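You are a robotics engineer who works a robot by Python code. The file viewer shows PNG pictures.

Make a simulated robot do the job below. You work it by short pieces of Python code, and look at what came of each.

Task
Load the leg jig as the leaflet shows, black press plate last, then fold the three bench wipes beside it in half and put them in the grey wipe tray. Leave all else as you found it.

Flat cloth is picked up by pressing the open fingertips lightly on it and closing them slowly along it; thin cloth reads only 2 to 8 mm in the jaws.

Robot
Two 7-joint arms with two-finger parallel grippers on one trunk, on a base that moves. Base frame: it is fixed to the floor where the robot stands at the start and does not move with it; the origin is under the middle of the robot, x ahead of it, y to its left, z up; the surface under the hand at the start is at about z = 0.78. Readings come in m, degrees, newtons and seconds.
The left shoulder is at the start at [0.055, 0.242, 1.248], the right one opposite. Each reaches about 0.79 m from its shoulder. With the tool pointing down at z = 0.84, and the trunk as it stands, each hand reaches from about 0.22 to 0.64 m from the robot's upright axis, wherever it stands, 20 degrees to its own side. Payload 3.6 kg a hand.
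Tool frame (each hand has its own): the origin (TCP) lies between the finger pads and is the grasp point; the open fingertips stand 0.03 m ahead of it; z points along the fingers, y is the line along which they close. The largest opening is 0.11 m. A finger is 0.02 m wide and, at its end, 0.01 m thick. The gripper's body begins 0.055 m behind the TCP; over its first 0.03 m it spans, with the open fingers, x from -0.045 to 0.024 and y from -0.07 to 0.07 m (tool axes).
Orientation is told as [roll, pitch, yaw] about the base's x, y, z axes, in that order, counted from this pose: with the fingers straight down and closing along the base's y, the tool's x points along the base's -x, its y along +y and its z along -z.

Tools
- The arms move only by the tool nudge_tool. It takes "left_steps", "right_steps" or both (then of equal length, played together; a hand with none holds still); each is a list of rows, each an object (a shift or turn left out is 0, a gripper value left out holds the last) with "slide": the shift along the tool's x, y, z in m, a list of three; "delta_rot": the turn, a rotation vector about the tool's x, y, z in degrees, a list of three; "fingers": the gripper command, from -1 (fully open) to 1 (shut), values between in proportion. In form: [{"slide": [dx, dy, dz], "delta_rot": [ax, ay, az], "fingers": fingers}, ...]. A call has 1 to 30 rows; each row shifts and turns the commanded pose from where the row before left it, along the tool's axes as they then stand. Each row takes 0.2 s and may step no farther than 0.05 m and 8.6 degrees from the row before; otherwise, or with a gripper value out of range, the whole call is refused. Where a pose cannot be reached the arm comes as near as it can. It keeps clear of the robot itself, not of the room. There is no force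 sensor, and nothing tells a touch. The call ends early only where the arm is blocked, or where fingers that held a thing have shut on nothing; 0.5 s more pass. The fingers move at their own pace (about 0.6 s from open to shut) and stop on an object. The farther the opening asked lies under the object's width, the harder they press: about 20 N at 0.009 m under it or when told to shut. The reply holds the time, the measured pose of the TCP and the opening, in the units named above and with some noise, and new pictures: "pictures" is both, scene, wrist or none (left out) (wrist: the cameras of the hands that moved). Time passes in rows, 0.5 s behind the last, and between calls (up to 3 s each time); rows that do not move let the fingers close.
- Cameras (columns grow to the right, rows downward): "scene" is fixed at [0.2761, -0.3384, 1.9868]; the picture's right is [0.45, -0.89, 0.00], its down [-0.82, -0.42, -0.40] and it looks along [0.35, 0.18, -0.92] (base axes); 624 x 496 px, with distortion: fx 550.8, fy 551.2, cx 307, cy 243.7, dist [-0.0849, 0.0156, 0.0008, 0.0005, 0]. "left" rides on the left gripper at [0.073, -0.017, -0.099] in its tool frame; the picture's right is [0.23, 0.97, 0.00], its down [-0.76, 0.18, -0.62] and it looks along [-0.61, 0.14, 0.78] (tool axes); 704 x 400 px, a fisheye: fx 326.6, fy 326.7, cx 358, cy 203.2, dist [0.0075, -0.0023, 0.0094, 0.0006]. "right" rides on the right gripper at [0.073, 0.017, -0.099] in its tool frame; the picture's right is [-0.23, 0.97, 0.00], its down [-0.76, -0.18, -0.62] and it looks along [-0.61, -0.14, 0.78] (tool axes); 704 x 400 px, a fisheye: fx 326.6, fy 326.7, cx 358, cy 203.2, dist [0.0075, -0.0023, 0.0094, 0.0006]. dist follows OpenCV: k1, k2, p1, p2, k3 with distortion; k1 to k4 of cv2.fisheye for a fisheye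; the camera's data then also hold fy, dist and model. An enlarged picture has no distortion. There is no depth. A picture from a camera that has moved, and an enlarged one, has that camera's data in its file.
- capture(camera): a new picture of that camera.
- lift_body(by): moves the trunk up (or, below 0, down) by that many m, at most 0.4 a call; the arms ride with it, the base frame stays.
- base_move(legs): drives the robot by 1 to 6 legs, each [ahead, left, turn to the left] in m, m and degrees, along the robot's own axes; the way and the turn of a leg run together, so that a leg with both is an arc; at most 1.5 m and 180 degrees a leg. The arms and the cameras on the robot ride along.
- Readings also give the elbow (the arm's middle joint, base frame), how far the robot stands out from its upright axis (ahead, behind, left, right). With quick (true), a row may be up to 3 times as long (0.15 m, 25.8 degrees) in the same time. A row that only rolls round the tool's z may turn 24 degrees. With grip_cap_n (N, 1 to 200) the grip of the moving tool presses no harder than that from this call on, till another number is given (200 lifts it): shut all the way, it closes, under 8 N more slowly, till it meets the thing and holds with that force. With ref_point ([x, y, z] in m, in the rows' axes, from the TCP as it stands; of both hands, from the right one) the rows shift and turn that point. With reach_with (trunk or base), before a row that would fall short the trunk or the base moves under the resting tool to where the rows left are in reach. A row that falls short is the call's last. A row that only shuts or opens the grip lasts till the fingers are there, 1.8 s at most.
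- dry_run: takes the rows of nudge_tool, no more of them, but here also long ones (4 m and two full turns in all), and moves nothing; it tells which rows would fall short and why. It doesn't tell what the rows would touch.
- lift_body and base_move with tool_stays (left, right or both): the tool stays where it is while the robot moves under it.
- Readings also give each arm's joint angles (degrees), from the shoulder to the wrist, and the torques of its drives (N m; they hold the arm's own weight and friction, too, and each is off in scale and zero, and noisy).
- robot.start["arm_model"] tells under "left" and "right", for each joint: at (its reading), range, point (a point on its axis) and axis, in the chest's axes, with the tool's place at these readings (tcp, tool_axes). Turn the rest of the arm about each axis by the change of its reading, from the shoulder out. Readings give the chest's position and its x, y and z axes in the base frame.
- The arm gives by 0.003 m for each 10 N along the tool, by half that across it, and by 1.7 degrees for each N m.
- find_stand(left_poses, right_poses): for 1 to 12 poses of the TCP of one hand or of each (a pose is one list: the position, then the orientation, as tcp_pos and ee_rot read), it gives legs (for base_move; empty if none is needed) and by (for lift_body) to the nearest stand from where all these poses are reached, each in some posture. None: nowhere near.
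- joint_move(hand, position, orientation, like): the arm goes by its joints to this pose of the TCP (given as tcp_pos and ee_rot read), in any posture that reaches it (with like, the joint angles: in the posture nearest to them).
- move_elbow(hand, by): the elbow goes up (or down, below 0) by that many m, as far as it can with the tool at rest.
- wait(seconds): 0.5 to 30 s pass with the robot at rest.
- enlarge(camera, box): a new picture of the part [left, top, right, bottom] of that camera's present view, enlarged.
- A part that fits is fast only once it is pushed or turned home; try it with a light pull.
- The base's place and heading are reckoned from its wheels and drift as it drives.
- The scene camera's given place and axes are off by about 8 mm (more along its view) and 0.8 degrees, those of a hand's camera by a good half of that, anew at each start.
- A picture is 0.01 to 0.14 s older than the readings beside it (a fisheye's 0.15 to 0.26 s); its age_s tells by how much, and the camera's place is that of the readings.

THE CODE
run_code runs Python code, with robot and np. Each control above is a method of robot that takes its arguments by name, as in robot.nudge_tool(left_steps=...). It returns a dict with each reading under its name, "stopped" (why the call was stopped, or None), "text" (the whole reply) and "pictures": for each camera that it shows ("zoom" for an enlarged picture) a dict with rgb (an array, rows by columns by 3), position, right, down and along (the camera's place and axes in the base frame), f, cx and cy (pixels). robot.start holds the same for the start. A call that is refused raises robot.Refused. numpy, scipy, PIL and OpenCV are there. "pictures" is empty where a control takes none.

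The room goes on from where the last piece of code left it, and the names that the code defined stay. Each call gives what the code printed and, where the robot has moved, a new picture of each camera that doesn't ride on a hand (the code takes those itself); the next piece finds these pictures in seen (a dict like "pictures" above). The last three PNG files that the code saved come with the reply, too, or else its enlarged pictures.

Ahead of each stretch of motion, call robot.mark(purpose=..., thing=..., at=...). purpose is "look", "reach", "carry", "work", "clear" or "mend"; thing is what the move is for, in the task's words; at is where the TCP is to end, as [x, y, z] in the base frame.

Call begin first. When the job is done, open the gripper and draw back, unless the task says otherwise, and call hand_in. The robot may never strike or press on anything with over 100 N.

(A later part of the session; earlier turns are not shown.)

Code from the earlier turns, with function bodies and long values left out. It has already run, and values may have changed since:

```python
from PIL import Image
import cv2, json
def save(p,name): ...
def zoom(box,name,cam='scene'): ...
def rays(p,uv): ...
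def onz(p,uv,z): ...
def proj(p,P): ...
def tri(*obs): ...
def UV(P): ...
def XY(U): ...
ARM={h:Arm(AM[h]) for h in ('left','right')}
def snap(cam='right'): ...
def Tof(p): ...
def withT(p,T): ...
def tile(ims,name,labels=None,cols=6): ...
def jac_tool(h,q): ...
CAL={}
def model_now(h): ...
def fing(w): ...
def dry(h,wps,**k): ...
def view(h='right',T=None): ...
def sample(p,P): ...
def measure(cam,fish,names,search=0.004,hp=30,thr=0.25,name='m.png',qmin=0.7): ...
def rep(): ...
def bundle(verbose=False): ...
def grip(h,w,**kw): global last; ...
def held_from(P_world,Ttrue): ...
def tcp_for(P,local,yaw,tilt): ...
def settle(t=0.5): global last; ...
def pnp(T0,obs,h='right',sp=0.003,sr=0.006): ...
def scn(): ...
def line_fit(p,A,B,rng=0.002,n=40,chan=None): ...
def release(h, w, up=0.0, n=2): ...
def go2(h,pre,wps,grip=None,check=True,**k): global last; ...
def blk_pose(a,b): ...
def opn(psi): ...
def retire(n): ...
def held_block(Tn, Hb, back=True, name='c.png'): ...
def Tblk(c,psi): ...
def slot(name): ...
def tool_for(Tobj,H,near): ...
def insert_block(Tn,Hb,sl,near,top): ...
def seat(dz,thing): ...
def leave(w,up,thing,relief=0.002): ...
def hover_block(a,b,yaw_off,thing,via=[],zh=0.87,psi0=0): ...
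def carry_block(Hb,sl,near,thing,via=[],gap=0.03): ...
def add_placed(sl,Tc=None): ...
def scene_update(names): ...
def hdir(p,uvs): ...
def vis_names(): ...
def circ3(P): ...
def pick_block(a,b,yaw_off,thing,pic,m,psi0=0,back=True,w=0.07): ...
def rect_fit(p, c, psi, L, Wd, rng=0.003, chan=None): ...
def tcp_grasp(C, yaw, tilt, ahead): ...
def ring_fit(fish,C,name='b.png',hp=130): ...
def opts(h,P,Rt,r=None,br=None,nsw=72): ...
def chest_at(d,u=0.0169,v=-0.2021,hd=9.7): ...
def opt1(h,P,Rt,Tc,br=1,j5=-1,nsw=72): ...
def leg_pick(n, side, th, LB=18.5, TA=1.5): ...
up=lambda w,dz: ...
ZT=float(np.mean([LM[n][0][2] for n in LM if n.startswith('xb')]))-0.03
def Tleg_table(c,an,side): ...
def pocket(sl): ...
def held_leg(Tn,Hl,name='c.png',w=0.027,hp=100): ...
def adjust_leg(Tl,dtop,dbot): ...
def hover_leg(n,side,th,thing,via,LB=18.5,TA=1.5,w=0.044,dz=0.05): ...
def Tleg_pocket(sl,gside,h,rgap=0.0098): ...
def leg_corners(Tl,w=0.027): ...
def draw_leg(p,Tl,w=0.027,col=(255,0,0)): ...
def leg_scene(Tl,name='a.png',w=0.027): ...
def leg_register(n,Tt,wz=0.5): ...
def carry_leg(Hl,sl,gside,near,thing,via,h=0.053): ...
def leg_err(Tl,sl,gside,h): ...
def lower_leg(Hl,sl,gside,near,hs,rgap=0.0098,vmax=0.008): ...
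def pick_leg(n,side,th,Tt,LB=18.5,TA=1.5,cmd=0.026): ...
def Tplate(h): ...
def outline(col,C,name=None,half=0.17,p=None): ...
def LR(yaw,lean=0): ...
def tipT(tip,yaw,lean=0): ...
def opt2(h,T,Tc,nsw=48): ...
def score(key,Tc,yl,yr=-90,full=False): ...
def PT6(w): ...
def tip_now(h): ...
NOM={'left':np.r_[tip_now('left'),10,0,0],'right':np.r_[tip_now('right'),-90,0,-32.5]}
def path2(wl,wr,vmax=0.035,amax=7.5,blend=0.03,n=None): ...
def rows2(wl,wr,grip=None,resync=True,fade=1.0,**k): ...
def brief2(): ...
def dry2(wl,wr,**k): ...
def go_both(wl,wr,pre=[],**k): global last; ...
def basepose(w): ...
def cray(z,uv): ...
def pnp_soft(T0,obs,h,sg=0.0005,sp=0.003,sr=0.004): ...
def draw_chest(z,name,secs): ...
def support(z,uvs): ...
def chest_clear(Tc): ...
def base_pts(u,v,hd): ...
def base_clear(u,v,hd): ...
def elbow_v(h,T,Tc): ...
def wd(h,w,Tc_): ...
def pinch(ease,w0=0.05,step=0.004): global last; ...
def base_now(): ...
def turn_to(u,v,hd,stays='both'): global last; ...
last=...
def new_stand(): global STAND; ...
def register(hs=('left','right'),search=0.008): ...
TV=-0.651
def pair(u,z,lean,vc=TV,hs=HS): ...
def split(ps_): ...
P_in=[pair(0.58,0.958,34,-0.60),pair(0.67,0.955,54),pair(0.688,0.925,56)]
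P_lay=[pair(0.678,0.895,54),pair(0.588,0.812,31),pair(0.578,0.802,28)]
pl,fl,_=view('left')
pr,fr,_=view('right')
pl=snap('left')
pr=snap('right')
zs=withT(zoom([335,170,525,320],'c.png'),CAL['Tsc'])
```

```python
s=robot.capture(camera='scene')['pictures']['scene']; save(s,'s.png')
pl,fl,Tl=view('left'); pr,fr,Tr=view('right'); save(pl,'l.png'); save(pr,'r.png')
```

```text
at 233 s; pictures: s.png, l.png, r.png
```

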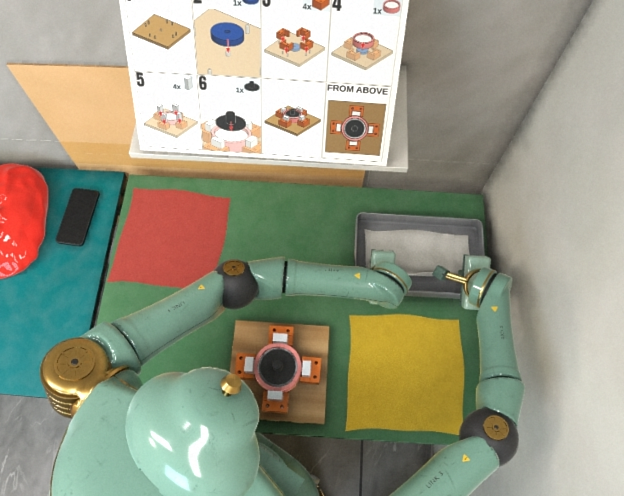

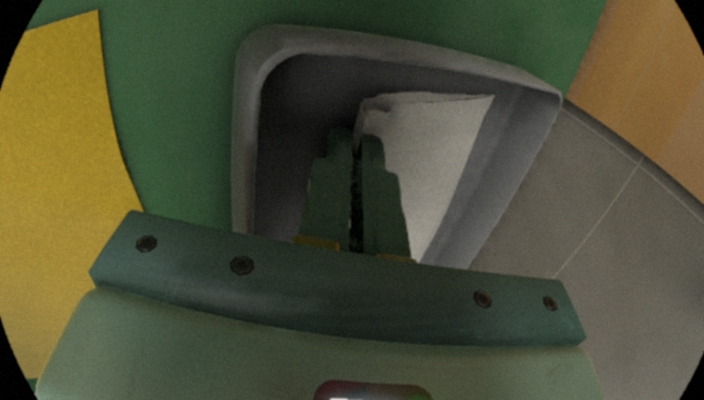

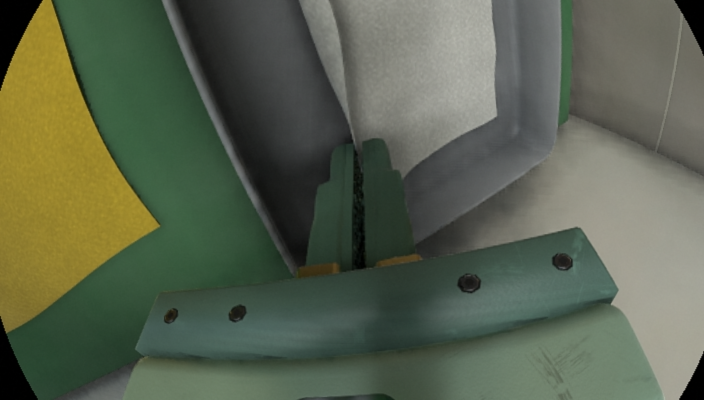

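```python
Q,cor,cen,area,im=outline('yellow',(0.353,-0.623)); print(np.round(cor,4),cen,area)
P=[pair(0.566,0.836,27),pair(0.545,0.868,20)]
robot.mark(purpose='clear',thing='white bench wipe in the grey wipe tray',at=[float(x) for x in XY(PT6(P[-1][1])[:3,3])])
go_both(*split(P),pre=[{'fingers':fing(0.02)},{'fingers':fing(0.02)}],grip=0.02,vmax=0.015,blend=0.02)
pl,fl,Tl=view('left'); pr,fr,Tr=view('right'); save(pl,'l.png'); save(pr,'r.png')
Image.fromarray(im).save('a.png')
```

```text
[[ 0.4712 -0.4968]
 [ 0.4752 -0.7438]
 [ 0.2268 -0.7348]
 [ 0.2212 -0.4982]] [ 0.3532 -0.6231] 0.061399499999999996
stopped None chest z 1.1279
 left tip [ 0.5447 -0.5525  0.8685] off-nominal [-0.3 -0.5  0.5] rot [-0.1 -0.  -0.1] w=0.0205 q=[86, -8, -74, 59, 88, -121, 43] elbow=[ 0.46 -0.27  1.05] tq=[16.72, -2.38, 6.53, 1.24, -0.31, 0.03, -0.23]
 right tip [ 0.5451 -0.7499  0.8677] off-nominal [ 0.1  0.1 -0.3] rot [-0.5  0.1 -0. ] w=0.0204 q=[103, 29, -103, 61, -102, 69, -108] elbow=[ 0.18 -0.73  1.12] tq=[18.56, -0.07, 6.18, -1.77, -0.03, -0.42, 0.06]
at 236 s; pictures: scene, l.png, r.png, a.png
```

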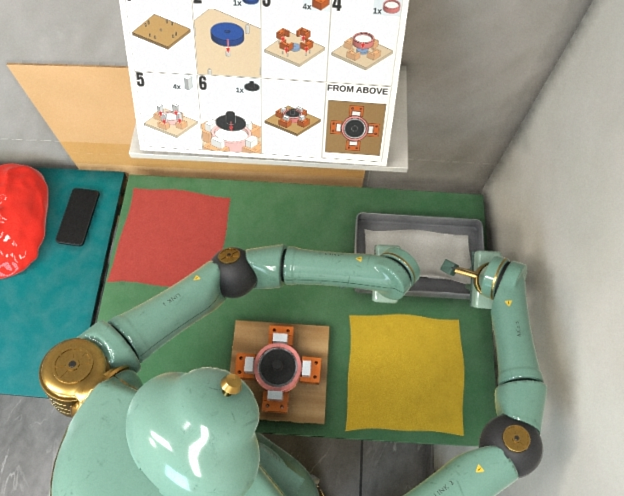

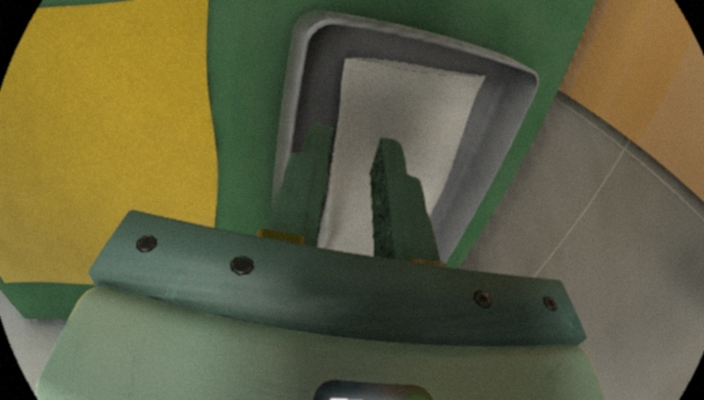

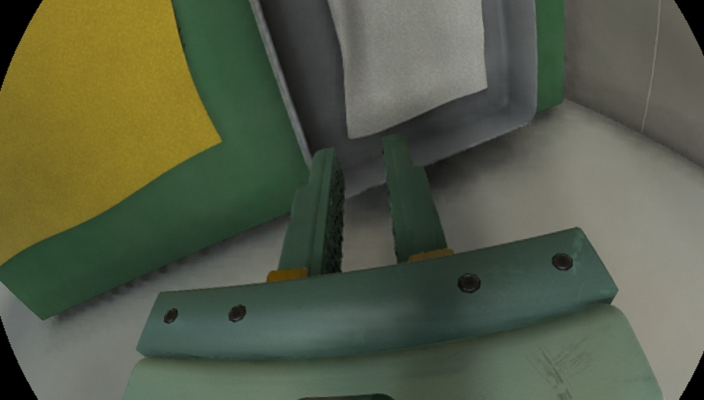

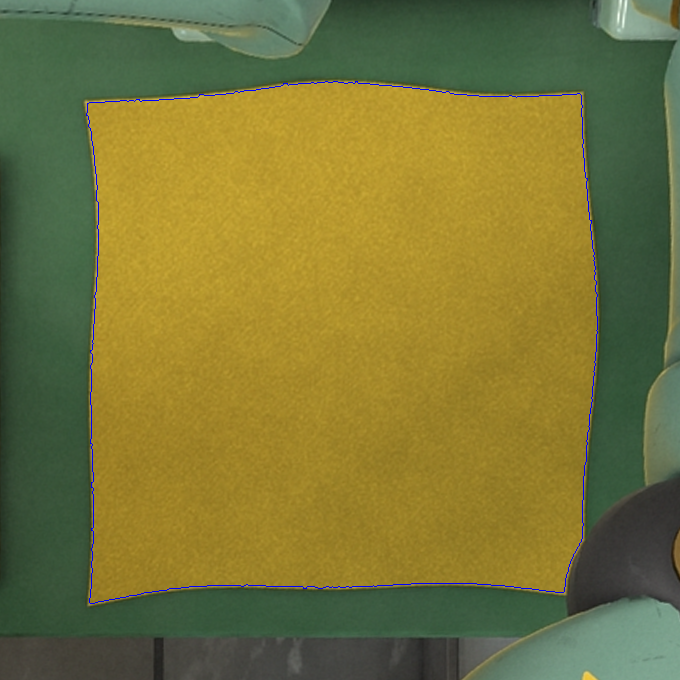

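```python
ims=[]
for nm,p in (('scene',None),('L',fl),('R',fr)):
    Q,cor,cen,area,im=outline('yellow',(0.353,-0.623),p=p); ims.append(cv2.resize(im,(450,450)))
    print(nm,np.round(cor,4).tolist(),np.round(cen,4),round(area,4))
    for v in (-0.51,-0.524,-0.57,-0.623,-0.67,-0.722,-0.735):
        q=Q[np.abs(Q[:,1]-v)<0.002]
        if len(q): print('   v',v,'u range',round(q[:,0].min(),4),round(q[:,0].max(),4),'mid',round((q[:,0].min()+q[:,0].max())/2,4))
    q=Q[np.abs(Q[:,0]-0.351)<0.002]
    if len(q): print('   v range at mid',q[:,1].min(),q[:,1].max())
tile(ims,'a.png',cols=3)
def P2(u,z,lean,vc,yaw=-90,hs=0.099,du=0): return (u-du,vc+hs,z,yaw,lean,0),(u+du,vc-hs,z,yaw,lean,0)
P=[P2(0.47,0.875,10,-0.64),P2(0.36,0.865,0,-0.624),P2(0.351,ZT+0.04,0,-0.623)]
dry2(*split(P),grip=0.05,vmax=0.03,blend=0.04)
Tc=chest_at(0.12,*base_now())
for h,w in zip(('left','right'),P[-1]): print(h,wd(h,w,Tc),opt2(h,PT6(w),Tc))
```

```text
scene [[0.4718, -0.4972], [0.4752, -0.7438], [0.2258, -0.7448], [0.2212, -0.4982]] [ 0.3528 -0.6235] 0.0616
   v -0.51 u range 0.2227 0.4722 mid 0.3475
   v -0.524 u range 0.2258 0.4732 mid 0.3495
   v -0.57 u range 0.2302 0.4772 mid 0.3537
   v -0.623 u range 0.2292 0.4818 mid 0.3555
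   v -0.67 u range 0.2312 0.4778 mid 0.3545
   v -0.722 u range 0.2278 0.4752 mid 0.3515
   v -0.735 u range 0.2262 0.4758 mid 0.351
   v range at mid -0.75125 -0.49924999999999997
L [[0.4728, -0.5012], [0.4748, -0.6762], [0.3067, -0.7178], [0.3642, -0.4988]] [ 0.3867 -0.6019] 0.0309
   v -0.51 u range 0.3532 0.4732 mid 0.4132
   v -0.524 u range 0.3402 0.4738 mid 0.407
   v -0.57 u range 0.3157 0.4778 mid 0.3968
   v -0.623 u range 0.2917 0.4818 mid 0.3868
   v -0.67 u range 0.2678 0.4772 mid 0.3725
   v -0.722 u range 0.3137 0.3442 mid 0.329
   v range at mid -0.71275 -0.51225
R [[0.4798, -0.6452], [0.4748, -0.7438], [0.2352, -0.7438], [0.2347, -0.7392]] [ 0.3817 -0.6915] 0.0227
   v -0.623 u range 0.3637 0.4408 mid 0.4022
   v -0.67 u range 0.3122 0.4768 mid 0.3945
   v -0.722 u range 0.2547 0.4742 mid 0.3645
   v -0.735 u range 0.2387 0.4748 mid 0.3568
   v range at mid -0.75125 -0.63125
10 every row is in reach
left 0.49085973435685454 (np.float64(16.378782995502206), array([  88.0408,   -6.6212,  -90.9892,   82.1713,  110.6906, -107.7483,   63.4731]), array([ 0.466 , -0.2586,  1.0523]))
right 0.44005252921440324 (np.float64(5.429260104980017), array([  64.3353,   45.7091,  -52.7471,   97.4441, -158.5707,  125.6103, -123.2793]), array([ 0.0659, -0.7501,  0.9973]))
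at 236 s; pictures: scene, a.png
```

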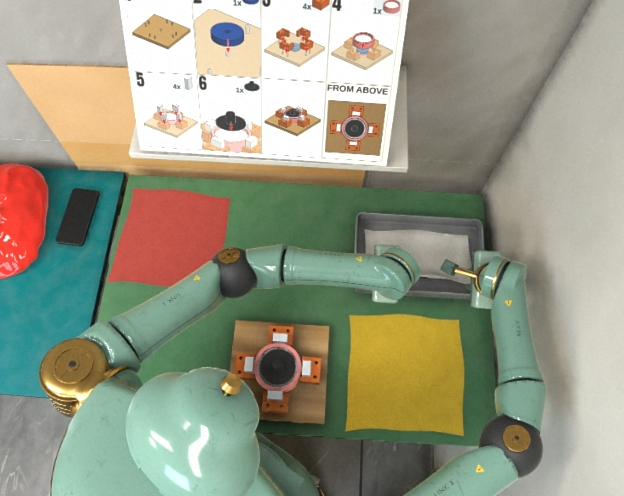

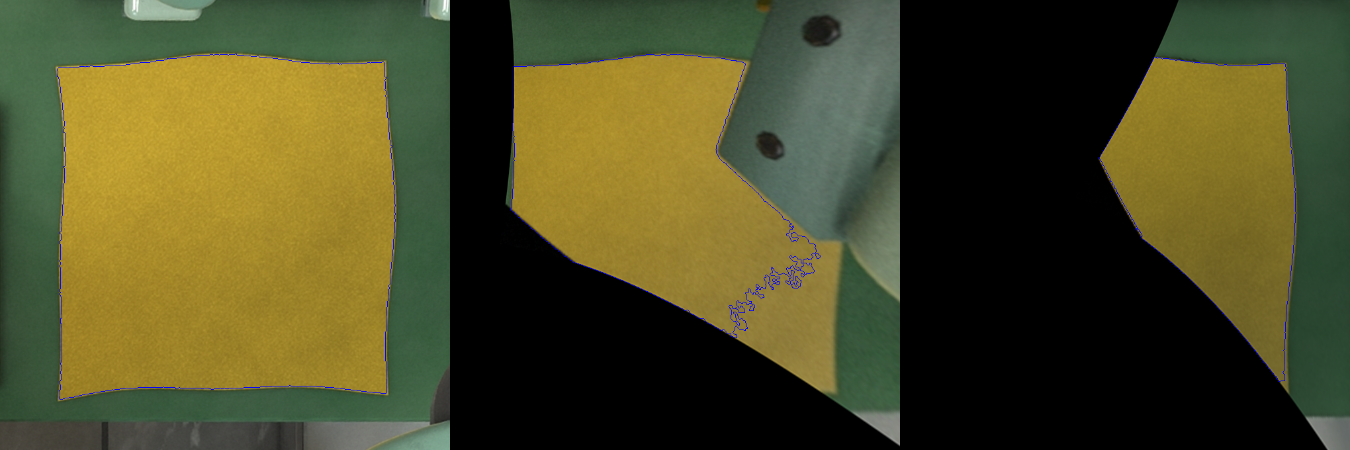

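```python
print([m for m in dir(ARM['right']) if not m.startswith('_')])
def elb_circle(h,w,Tc):
    T=PT6(w); Wc=T[:3,3]-0.19*T[:3,2]; S=Tc[:3,:3]@ARM[h].S+Tc[:3,3]
    E0=UV(last[h+'_elbow']); Tn=model_now(h); Wn=Tn[:3,3]-0.19*Tn[:3,2]
    a=np.linalg.norm(E0-S); b=np.linalg.norm(E0-Wn); d=np.linalg.norm(Wc-S); x=(a*a-b*b+d*d)/(2*d); r=np.sqrt(max(a*a-x*x,0)); n=(Wc-S)/d
    c=S+x*n; return c,r,n,c[1]-r*np.sqrt(1-n[1]**2)
for w in [NOM['right'],P[0][1],P[1][1],P[2][1],(0.352,-0.722,ZT,-90,0,0),(0.352,-0.722,0.955,-90,0,0)]:
    c,r,n,vm=elb_circle('right',w,Tc); print(np.round(w,3),np.round(c,3),round(r,3),round(vm,3), opt2('right',PT6(w),Tc))
for k in ('right',): print([j['range'] for j in robot.start['arm_model'][k]['joints']] if 'joints' in robot.start['arm_model'][k] else robot.start['arm_model'][k])
```

```text
['A', 'P', 'R0', 'S', 'W', 'W4', 'd4', 'fk', 'q0', 'q4', 'rng', 'tcp', 'wt']
[  0.545  -0.75    0.868 -90.     20.      0.   ] [ 0.247 -0.618  1.099] 0.126 -0.727 (np.float64(49.00496600815208), array([ 100.3579,   29.0895,  -97.995 ,   60.0799, -107.3233,   72.6894, -109.2434]), array([ 0.1841, -0.7251,  1.1145]))
[  0.47   -0.739   0.875 -90.     10.      0.   ] [ 0.228 -0.614  1.108] 0.162 -0.751 (np.float64(49.088215966640945), array([ 102.6817,   37.6621,  -97.9118,   75.8662, -114.3442,   86.8299, -107.0094]), array([ 0.1445, -0.75  ,  1.1259]))
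[  0.36   -0.723   0.865 -90.      0.      0.   ] [ 0.194 -0.608  1.104] 0.206 -0.777 (np.float64(8.277756281179421), array([ 129.5137,   40.2264, -138.7222,   97.1162,  -89.3392,   69.8339,  -96.9092]), array([ 0.1069, -0.7503,  1.223 ]))
[  0.351  -0.722   0.819 -90.      0.      0.   ] [ 0.189 -0.607  1.079] 0.206 -0.777 (np.float64(5.429260104980017), array([  64.3353,   45.7091,  -52.7471,   97.4441, -158.5707,  125.6103, -123.2793]), array([ 0.0659, -0.7501,  0.9973]))
[  0.352  -0.722   0.779 -90.      0.      0.   ] [ 0.189 -0.607  1.058] 0.201 -0.774 (np.float64(14.880421297839376), array([  66.891 ,   47.1467,  -63.366 ,   94.5057, -149.1196,  111.268 , -114.5886]), array([ 0.0643, -0.7536,  1.0043]))
[  0.352  -0.722   0.955 -90.      0.      0.   ] [ 0.19  -0.607  1.153] 0.209 -0.779 (np.float64(15.509211839876741), array([ 137.4978,   44.8102, -131.4908,   98.8623,  -92.3908,   86.7837, -103.8073]), array([ 0.0735, -0.7512,  1.2483]))
{'at': [77.63, 46.86, -85.46, 124.2, -140.31, 108.92, -138.15], 'range': [[-66.0, 170.0], [-23.0, 147.0], [-147.0, 147.0], [2.0, 144.0], [-164.0, 164.0], [-164.0, 164.0], [-172.0, 172.0]], 'point': [[0.0193, -0.1736, 0.0002], [0.0193, -0.2417, 0.0002], [0.0818, -0.31, -0.0135], [0.2489, -0.4495, -0.0476], [0.2978, -0.3661, -0.0508], [0.3422, -0.1754, -0.0474], [0.3479, -0.1754, -0.1021]], 'axis': [[0.0, -1.0, 0.0], [-0.2137, 0.0, -0.9769], [0.6679, -0.7297, -0.1461], [0.1566, -0.0541, 0.9862], [0.2264, 0.9739, 0.0175], [-0.5227, 0.6451, -0.5573], [0.1044, 0.0008, -0.9945]], 'slides': [False, False, False, False, False, False, False], 'tcp': [0.362, -0.1753, -0.2364], 'tool_axes': [[-0.9945, -0.0005, -0.1044], [-0.0006, 1.0, 0.0007], [0.1044, 0.0008, -0.9945]]}
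at 236 s; pictures: none, as the robot has not moved
```

```python
z1=withT(zoom([400,390,560,496],'a.png'),CAL['Tsc']); z2=withT(zoom([440,120,620,260],'b.png'),CAL['Tsc'])
print(z1['rgb'].shape,z2['rgb'].shape,CAL['Tsc'][:3,3])
print(UV(last['right_elbow']), proj(z1,UV(last['right_elbow'])))
```

```text
(497, 624, 3) (497, 624, 3) [ 0.1228 -0.4194  1.988 ]
[ 0.1846 -0.7266  1.1242] [[429.467  272.2822]]
at 236 s; pictures: a.png, b.png
```

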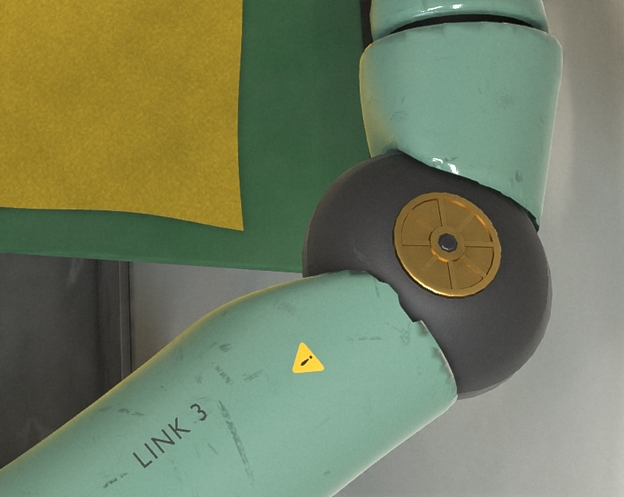

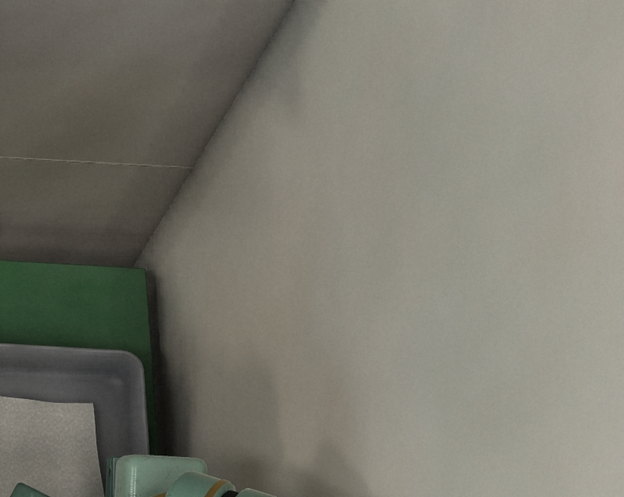

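```python
print('floor line',onz(z1,[102,330],0.0),'skirting top',[np.round(onz(z1,[130,300],zz),3) for zz in (0.06,0.08,0.1,0.12)])
E=UV(last['right_elbow'])
for px in ([303,268],[551,295]):
    d=rays(z1,px)[0]; print('radius',np.linalg.norm(np.cross(d,E-np.array(z1['position']))))
for px in ([297,2],[190,168],[135,264]):
    d=rays(z2,px)[0]; o=np.array(z2['position']); print('corner dir',(d[1]/d[0]).round(4),[np.round(o+d*(u-o[0])/d[0],3) for u in (0.833,0.85,0.87)])
print('table corner',onz(z2,[146,269],ZT))
for px in ([572,117],[620,120],[660,150],[700,176]):
    d=rays(fr,px)[0]; o=np.array(fr['position']); print('R',np.round(o,3),(d[1]/d[0]).round(4),[np.round(o+d*(u-o[0])/d[0],3) for u in (0.833,0.85,0.87)])
zr=withT(zoom([540,60,700,220],'a.png',cam='right'),Tof(fr))
```

```text
floor line [ 0.1967 -0.827   0.    ] skirting top [array([ 0.221, -0.84 ,  0.06 ]), array([ 0.22 , -0.835,  0.08 ]), array([ 0.219, -0.831,  0.1  ]), array([ 0.218, -0.827,  0.12 ])]
radius 0.04788892284425045
radius 0.0441431111215838
corner dir -0.5768 [array([ 0.833, -0.829,  1.071]), array([ 0.85 , -0.839,  1.049]), array([ 0.87 , -0.85 ,  1.023])]
corner dir -0.5718 [array([ 0.833, -0.826,  0.878]), array([ 0.85 , -0.835,  0.852]), array([ 0.87 , -0.847,  0.82 ])]
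corner dir -0.5754 [array([ 0.833, -0.828,  0.736]), array([ 0.85 , -0.838,  0.706]), array([ 0.87 , -0.849,  0.671])]
table corner [ 0.8049 -0.8222  0.7791]
R [ 0.513 -0.674  0.996] -0.5463 [array([ 0.833, -0.849,  0.776]), array([ 0.85 , -0.858,  0.765]), array([ 0.87 , -0.869,  0.751])]
R [ 0.513 -0.674  0.996] -0.4734 [array([ 0.833, -0.825,  0.842]), array([ 0.85 , -0.833,  0.834]), array([ 0.87 , -0.843,  0.824])]
R [ 0.513 -0.674  0.996] -0.5033 [array([ 0.833, -0.835,  0.895]), array([ 0.85 , -0.843,  0.89 ]), array([ 0.87 , -0.853,  0.884])]
R [ 0.513 -0.674  0.996] -0.5108 [array([ 0.833, -0.837,  0.944]), array([ 0.85 , -0.846,  0.941]), array([ 0.87 , -0.856,  0.938])]
at 236 s; pictures: a.png
```

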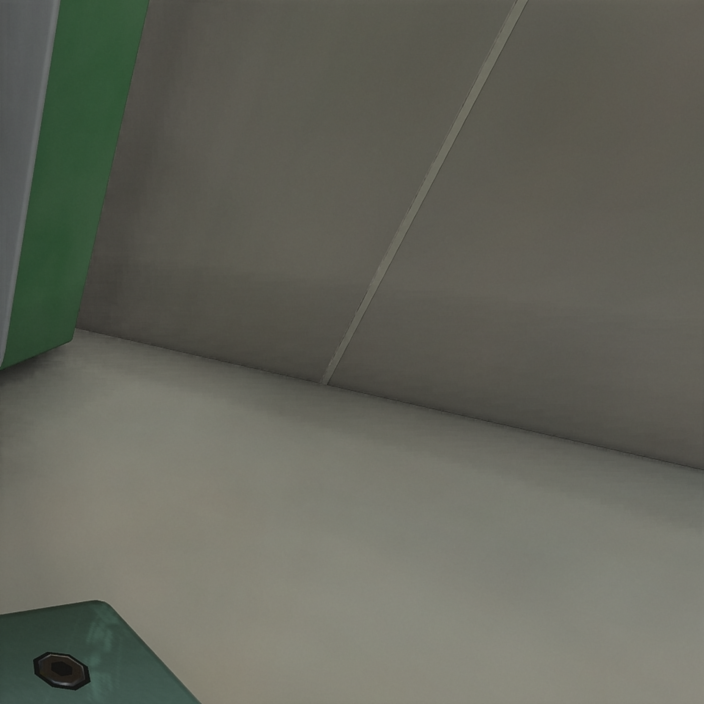

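```python
print(tri((z2,[191,168]),(zr,[324,384])))
```

```text
(array([ 0.8391, -0.8307,  0.8681]), array([0.0009, 0.0009]))
at 236 s; pictures: none, as the robot has not moved
```

```python
YL=np.array([0.349,-0.524]); YR=np.array([0.3525,-0.707])
wl=[(0.47,-0.540,0.875,-90,10,0),(0.36,YL[1],0.86,-90,0,0),(*YL,ZT+0.03,-89.5,0,0)]
wr=[(0.47,-0.722,0.875,-90,10,0),(0.363,YR[1],0.86,-90,0,0),(*YR,ZT+0.03,-89.5,0,0)]
print(elb_circle('right',wr[-1],Tc)[3])
robot.mark(purpose='reach',thing='yellow bench wipe',at=[float(x) for x in XY(PT6(wr[-1])[:3,3])])
go_both(wl,wr,grip=0.05,vmax=0.03,blend=0.04)
pl,fl,Tl=view('left'); pr,fr,Tr=view('right'); save(pl,'l.png'); save(pr,'r.png'); print(UV(last['right_elbow']))
```

```text
-0.7751768508275944
stopped None chest z 1.1283
 left tip [ 0.3485 -0.5236  0.8093] off-nominal [-0.5  0.4  0.1] rot [ 0.2 -0.1  0.1] w=0.0505 q=[75, -8, -79, 82, 105, -124, 68] elbow=[ 0.44 -0.25  0.99] tq=[13.41, -3.37, 7.66, 2.15, 0.04, 0.18, -0.18]
 right tip [ 0.3516 -0.7072  0.8093] off-nominal [-0.9 -0.2  0.2] rot [ 0.2 -0.   0.1] w=0.0503 q=[108, 48, -116, 99, -112, 81, -93] elbow=[ 0.09 -0.77  1.14] tq=[14.76, -0.49, 7.28, -1.08, 0.06, -0.12, 0.01]
[ 0.0918 -0.7736  1.1371]
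at 238 s; pictures: scene, l.png, r.png
```

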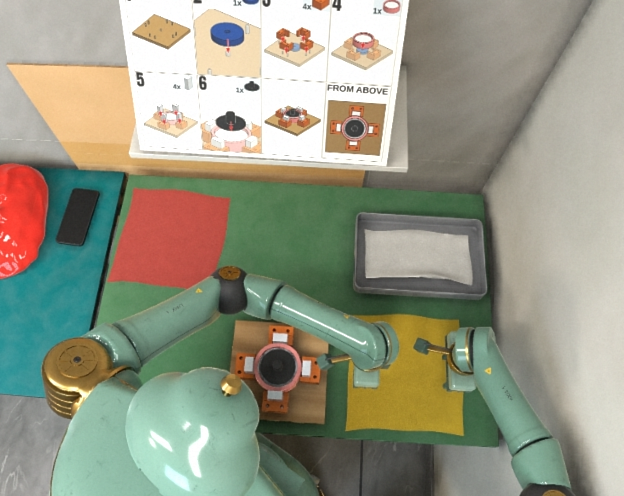

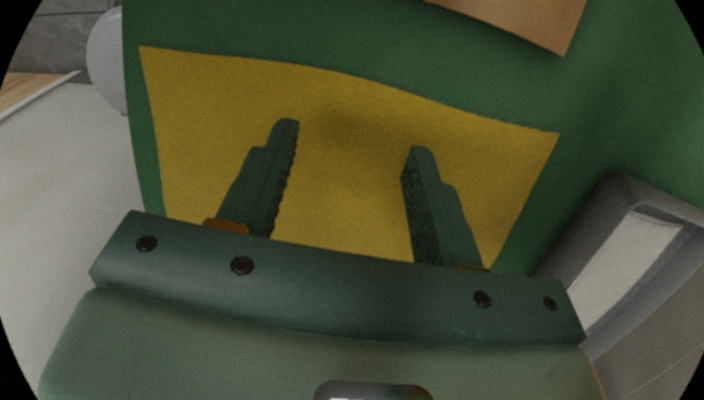

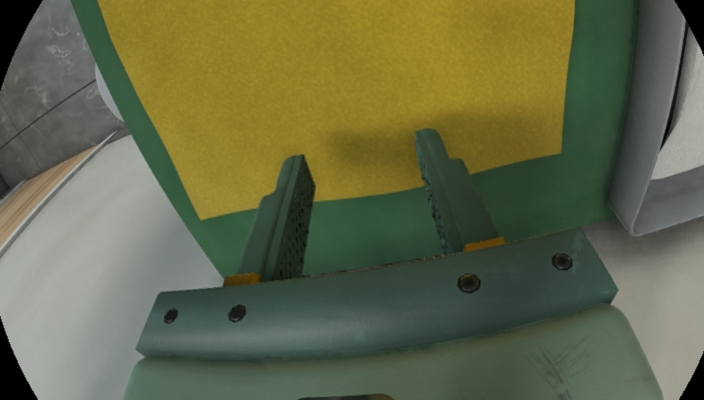

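```python
ims=[]
for nm,p in (('L',fl),('R',fr)):
    Q,cor,cen,area,im=outline('yellow',(0.353,-0.623),p=p); ims.append(cv2.resize(im,(600,600)))
    print(nm,np.round(cor,4).tolist())
tile(ims,'a.png',cols=2)
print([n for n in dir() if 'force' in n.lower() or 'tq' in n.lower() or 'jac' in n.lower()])
tq0={h:np.array(last[h+'_joint torques']) for h in ('left','right')}
```

```text
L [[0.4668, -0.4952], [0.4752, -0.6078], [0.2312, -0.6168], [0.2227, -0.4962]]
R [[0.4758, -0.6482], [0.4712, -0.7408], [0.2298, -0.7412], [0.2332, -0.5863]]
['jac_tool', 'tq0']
at 238 s; pictures: a.png
```

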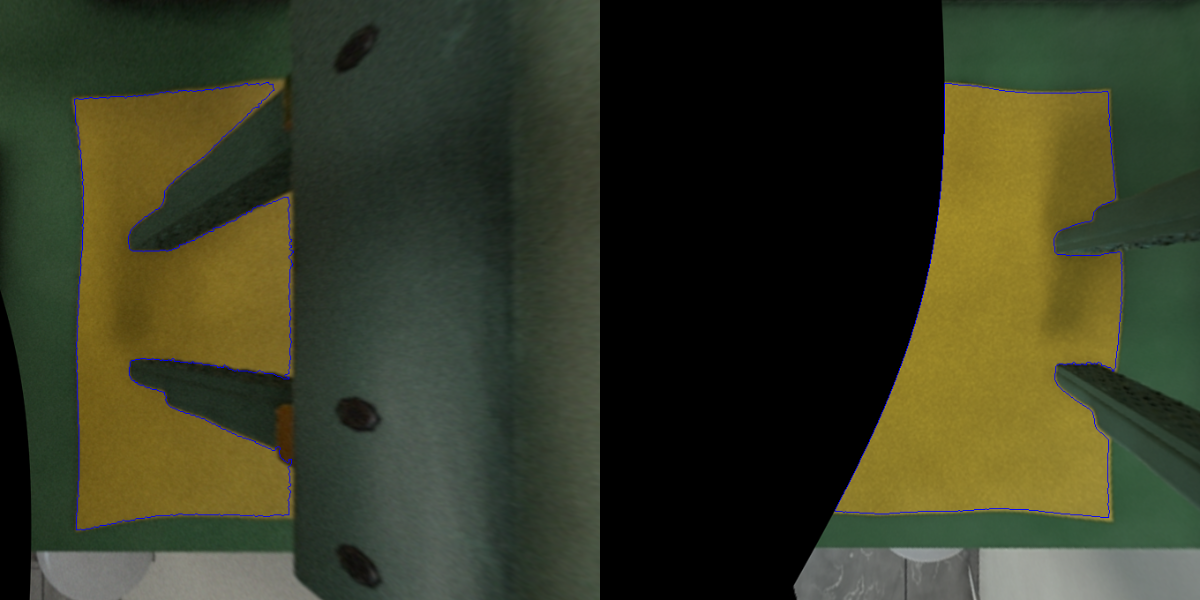

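```python
pl,fl,Tl=view('left'); pr,fr,Tr=view('right')
for nm,p in (('L',fl),('R',fr)):
    Q,cor,cen,area,im=outline('yellow',(0.353,-0.623),p=p)
    print(nm,np.round(cor,4).tolist())
```

```text
L [[0.4672, -0.4962], [0.4752, -0.6092], [0.2318, -0.6158], [0.2232, -0.4962]]
R [[0.4758, -0.6482], [0.4712, -0.7408], [0.2298, -0.7412], [0.2332, -0.5863]]
at 238 s; pictures: none, as the robot has not moved
```

```python
def avgtq():
    return {h:np.array(last[h+'_joint torques']) for h in ('left','right')}
def fz(t0):
    out={}
    for h in ('left','right'):
        J=jac_tool(h,np.array(last[h+'_joint angles'])); d=np.array(last[h+'_joint torques'])-t0[h]
        F=np.linalg.lstsq(J[:3].T,d,rcond=None)[0]; j=J[2]; out[h]=(round(float(j@d/(j@j)),1),np.round(F,1).tolist())
    return out
YL=np.array([0.348,-0.524]); YR=np.array([0.3525,-0.707])
robot.mark(purpose='reach',thing='yellow bench wipe',at=[float(x) for x in XY([*YR,ZT+0.03])])
go_both([(*YL,ZT+0.007,-89.5,0,0)],[(*YR,ZT+0.007,-89.5,0,0)],vmax=0.008)
t0=avgtq()
go_both([(*YL,ZT+0.0003,-89.5,0,0)],[(*YR,ZT+0.0003,-89.5,0,0)],vmax=0.004)
print(fz(t0))
pl,fl,Tl=view('left'); pr,fr,Tr=view('right'); save(pl,'l.png'); save(pr,'r.png'); print(UV(last['right_elbow']))
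```

```text
stopped None chest z 1.1287
 left tip [ 0.3492 -0.5241  0.7864] off-nominal [ 1.2 -0.1  0.3] rot [0.2 0.  0.1] w=0.0505 q=[72, -8, -79, 80, 100, -122, 65] elbow=[ 0.44 -0.25  0.98] tq=[13.24, -3.79, 7.16, 2.52, 0.02, 0.22, -0.18]
 right tip [ 0.3529 -0.7073  0.7867] off-nominal [ 0.4 -0.3  0.6] rot [0.2 0.  0.1] w=0.0503 q=[105, 47, -116, 97, -113, 78, -92] elbow=[ 0.1  -0.77  1.12] tq=[14.78, -0.52, 6.75, -0.53, 0.01, -0.13, 0.0]
stopped None chest z 1.1288
 left tip [ 0.348  -0.5241  0.7822] off-nominal [ 0.  -0.1  2.8] rot [-0.4  0.3 -0.5] w=0.0503 q=[72, -8, -79, 79, 99, -122, 66] elbow=[ 0.43 -0.25  0.98] tq=[10.98, -3.8, 5.24, 2.03, 0.65, 0.38, -0.12]
 right tip [ 0.3521 -0.7063  0.7819] off-nominal [-0.4  0.7  2.5] rot [ 0.  -0.1 -0.3] w=0.0500 q=[104, 46, -116, 97, -113, 78, -92] elbow=[ 0.1  -0.77  1.12] tq=[12.45, -0.48, 5.56, -0.53, -0.23, -0.56, 0.0]
{'left': (5.6, [1.0, -2.2, 5.3]), 'right': (5.1, [-0.3, 1.3, 6.1])}
[ 0.0978 -0.7722  1.1219]
at 241 s; pictures: scene, l.png, r.png
```

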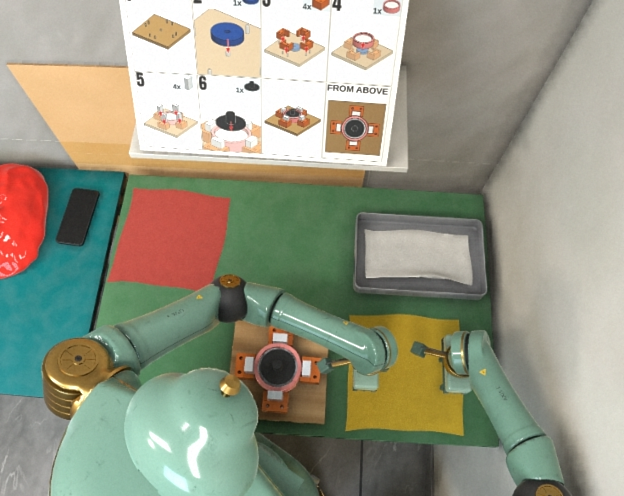

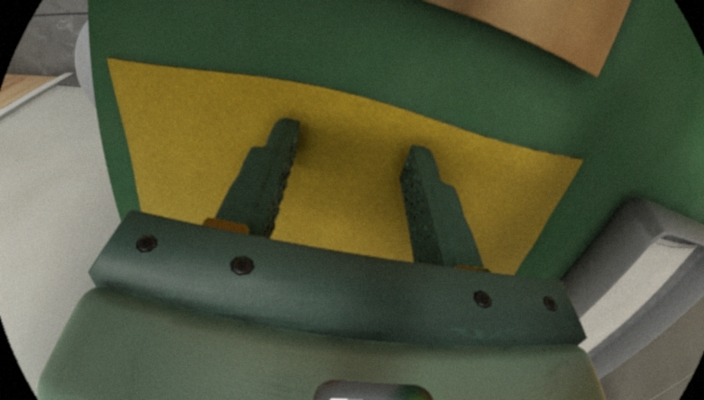

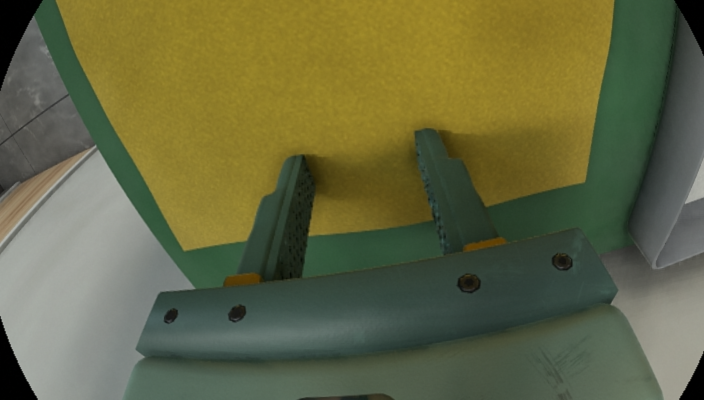

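```python
robot.mark(purpose='work',thing='yellow bench wipe: pinch its midline',at=[float(x) for x in XY([*YR,ZT+0.03])])
pinch({'left':0.0005,'right':0.0003})
pl,fl,Tl=view('left'); pr,fr,Tr=view('right'); save(pl,'l.png'); save(pr,'r.png')
```

```text
stopped None chest z 1.1287
 left tip [ 0.3474 -0.524   0.7824] off-nominal [-0.6  0.   3. ] rot [-0.3  0.2 -0.3] w=0.0054 q=[72, -8, -79, 79, 99, -122, 65] elbow=[ 0.43 -0.25  0.98] tq=[11.31, -3.65, 5.94, 1.42, -0.03, 0.27, -0.15]
 right tip [ 0.352  -0.7061  0.7819] off-nominal [-0.5  0.9  2.5] rot [-0.2 -0.2 -0.4] w=0.0060 q=[104, 47, -116, 97, -114, 77, -92] elbow=[ 0.1  -0.77  1.12] tq=[12.65, -0.78, 5.23, -0.72, -0.16, -0.49, 0.06]
at 249 s; pictures: scene, l.png, r.png
```

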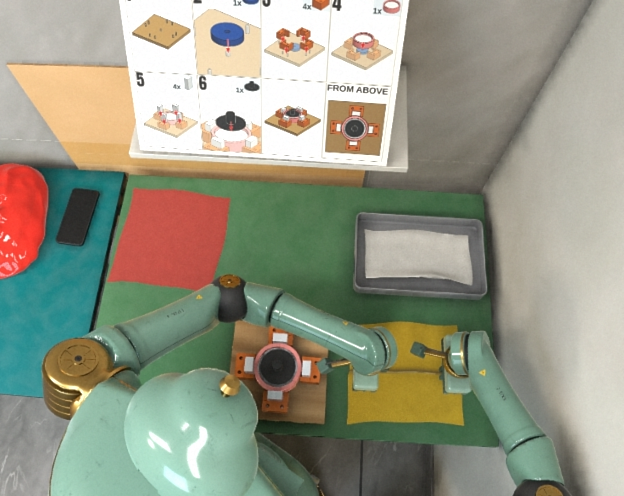

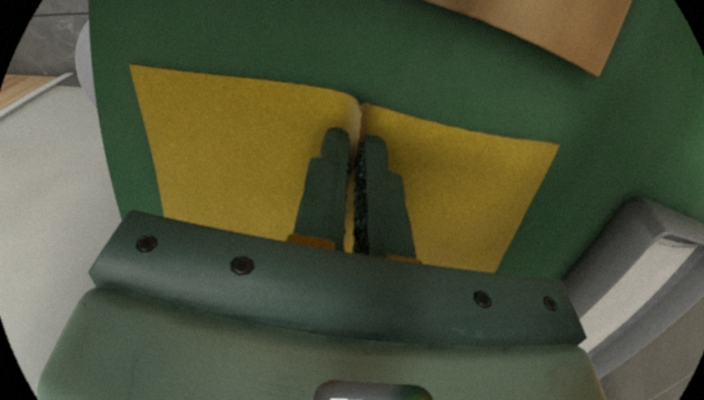

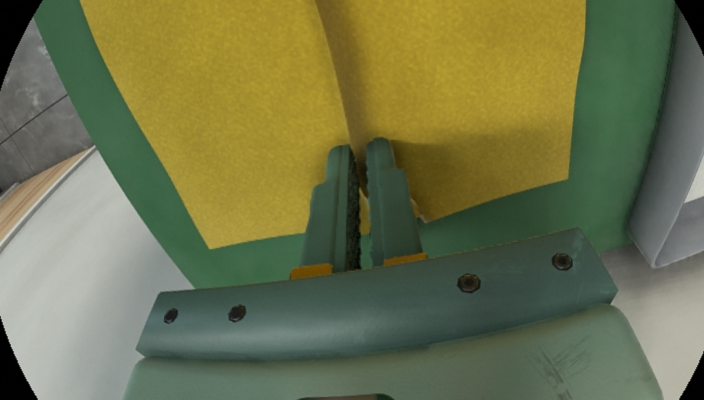

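```python
wl=[(0.350,-0.522,0.84,-89.5,0,0),(0.358,-0.520,0.91,-90,0,0),(0.40,-0.522,0.952,-90,5,0)]
wr=[(0.3545,-0.7035,0.84,-89.5,0,0),(0.361,-0.701,0.91,-90,0,0),(0.40,-0.703,0.952,-90,5,0)]
robot.mark(purpose='work',thing='yellow bench wipe: lift by its midline to fold it in half',at=[float(x) for x in XY(PT6(wr[-1])[:3,3])])
go_both(wl,wr,vmax=0.02,blend=0.03)
pl,fl,Tl=view('left'); pr,fr,Tr=view('right'); save(pl,'l.png'); save(pr,'r.png'); print(UV(last['right_elbow']))
```

```text
stopped None chest z 1.1282
 left tip [ 0.3994 -0.5224  0.9501] off-nominal [-0.6 -0.4 -1.9] rot [ 0.1 -0.   0.2] w=0.0025 q=[96, -6, -76, 82, 128, -135, 75] elbow=[ 0.48 -0.26  1.1 ] tq=[14.97, -1.36, 7.88, 0.07, -0.06, 0.06, -0.08]
 right tip [ 0.4006 -0.7033  0.9501] off-nominal [ 0.6 -0.3 -1.9] rot [0.1 0.4 0. ] w=0.0022 q=[123, 44, -111, 95, -105, 93, -101] elbow=[ 0.1  -0.76  1.2 ] tq=[15.27, -1.38, 7.3, -1.67, -0.04, -0.29, 0.11]
[ 0.1002 -0.761   1.201 ]
at 253 s; pictures: scene, l.png, r.png
```

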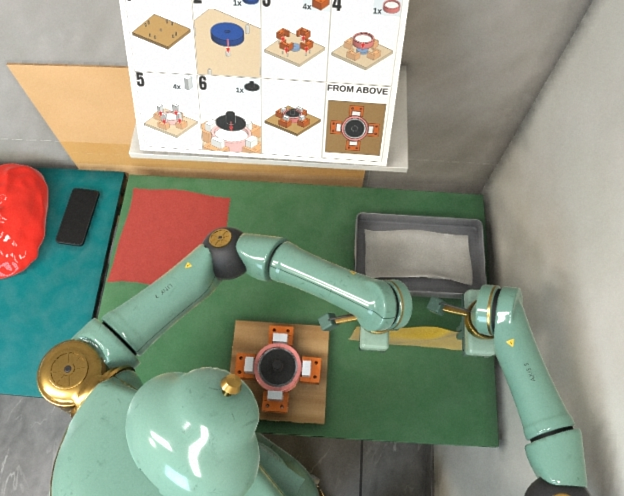

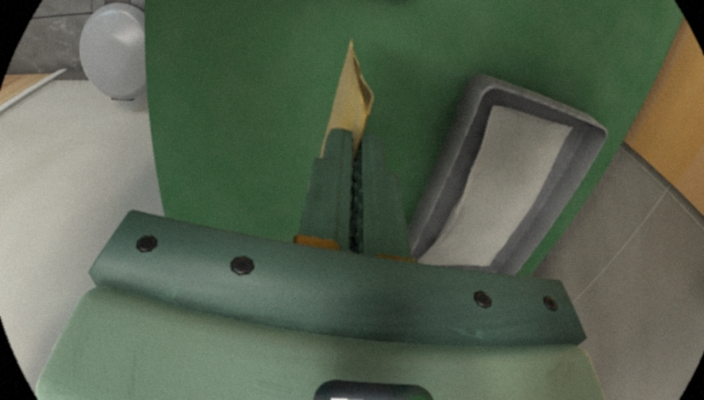

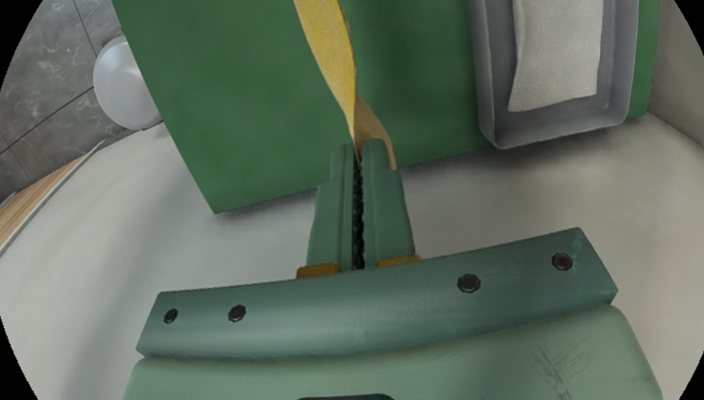

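```python
z=zoom([330,200,510,370],'a.png'); zr=zoom([260,0,460,200],'b.png',cam='right'); zl=zoom([270,20,440,190],'c.png',cam='left')
Q,cor,cen,area,im=outline('white',(0.62,-0.651)); print(np.round(cor,4).tolist(),cen,area)
```

```text
[[0.6882, -0.5258], [0.6892, -0.7752], [0.6062, -0.7798], [0.5712, -0.5978]] [ 0.6415 -0.6715] 0.02159525
at 253 s; pictures: a.png, b.png, c.png
```

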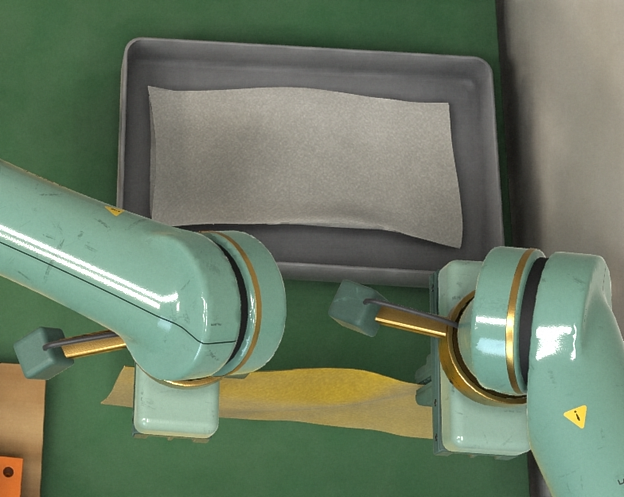

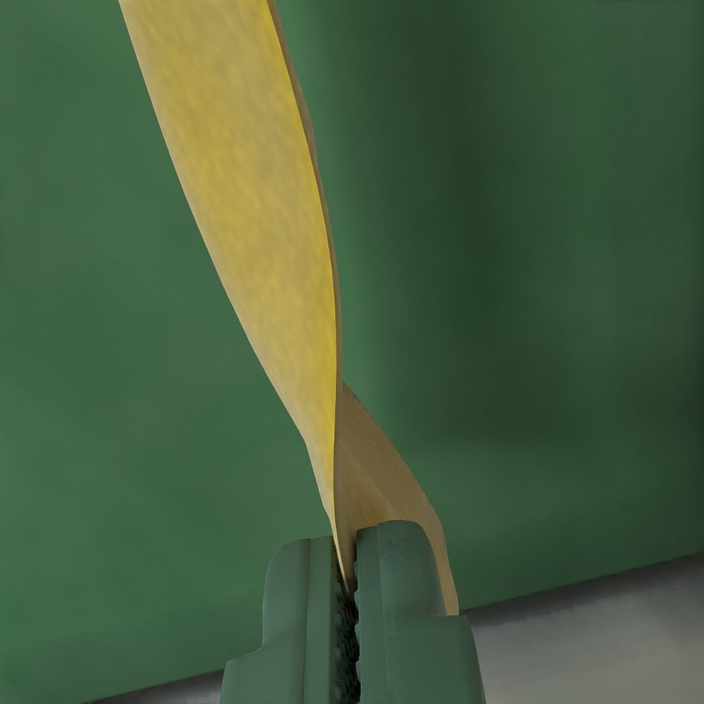

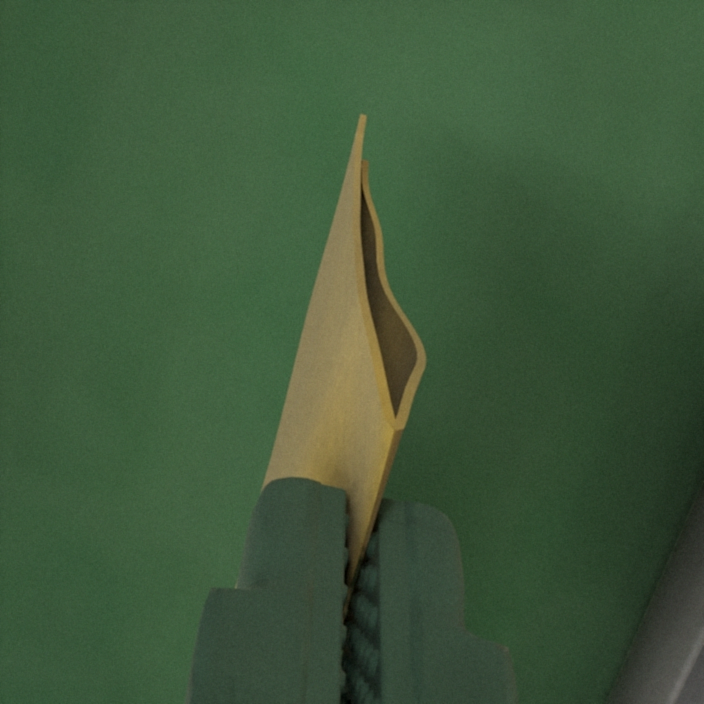

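```python
zs=withT(z,CAL['Tsc']); zl_=withT(zl,Tof(fl)); zr_=withT(zr,Tof(fr))
print('low left corner',tri((zs,[101,402]),(zl_,[362,115])))
print('ridge left end',tri((zs,[125,366]),(zl_,[398,428])))
VC=TV+0.099-0.09175; HY=0.09175
P_in=[pair(0.58,0.958,34,VC+0.008,HY),pair(0.67,0.955,54,VC,HY),pair(0.686,0.929,56,VC,HY)]
P_lay=[pair(0.677,0.899,54,VC,HY),pair(0.588,0.816,31,VC,HY),pair(0.578,0.806,28,VC,HY)]
dry2(*split(P_in),vmax=0.025,blend=0.04); dry2(*split(P_in+P_lay),vmax=0.025,blend=0.02)
```

```text
low left corner (array([ 0.4032, -0.4916,  0.8402]), array([0.0004, 0.0004]))
ridge left end (array([ 0.3992, -0.4993,  0.96  ]), array([0.0002, 0.0002]))
15 every row is in reach
21 every row is in reach
at 253 s; pictures: scene
```

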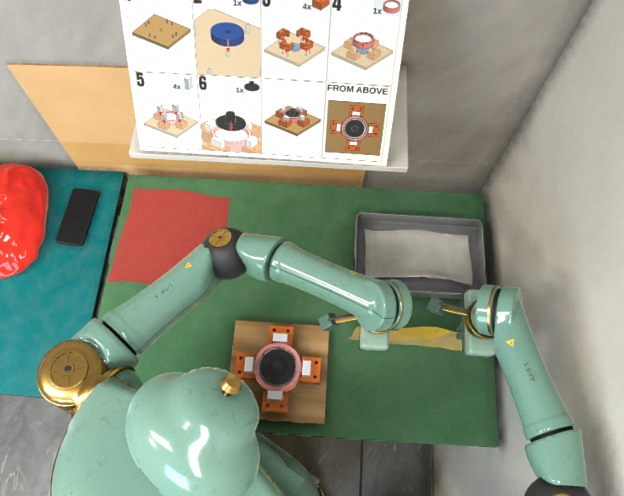

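```python
VC=TV+0.099-0.09175-0.004
P_in=[pair(0.58,0.958,34,VC+0.010,HY),pair(0.67,0.955,54,VC,HY),pair(0.686,0.929,56,VC,HY)]
P_lay=[pair(0.677,0.899,54,VC,HY),pair(0.588,0.816,31,VC,HY),pair(0.578,0.806,28,VC,HY)]
robot.mark(purpose='carry',thing='folded yellow bench wipe to the grey wipe tray',at=[float(x) for x in XY(PT6(P_lay[-1][1])[:3,3])])
go_both(*split(P_in),vmax=0.025,blend=0.04)
pl,fl,Tl=view('left'); pr,fr,Tr=view('right'); save(pl,'l.png'); save(pr,'r.png'); z=zoom([340,170,510,310],'a.png')
```

```text
stopped None chest z 1.1285
 left tip [ 0.6869 -0.555   0.9301] off-nominal [0.9 1.  1.1] rot [-0.2 -0.  -0. ] w=0.0025 q=[92, -9, -88, 48, 56, -104, 34] elbow=[ 0.46 -0.27  1.07] tq=[17.19, -0.76, 5.66, -0.91, -0.68, -0.55, -0.2]
 right tip [ 0.686  -0.7403  0.9278] off-nominal [ 0.  -0.8 -1.2] rot [ 0.1 -0.3 -0. ] w=0.0022 q=[93, 20, -85, 46, -100, 34, -106] elbow=[ 0.22 -0.69  1.08] tq=[21.13, 2.36, 5.27, -0.56, -0.24, -0.99, 0.11]
at 257 s; pictures: scene, l.png, r.png, a.png
```

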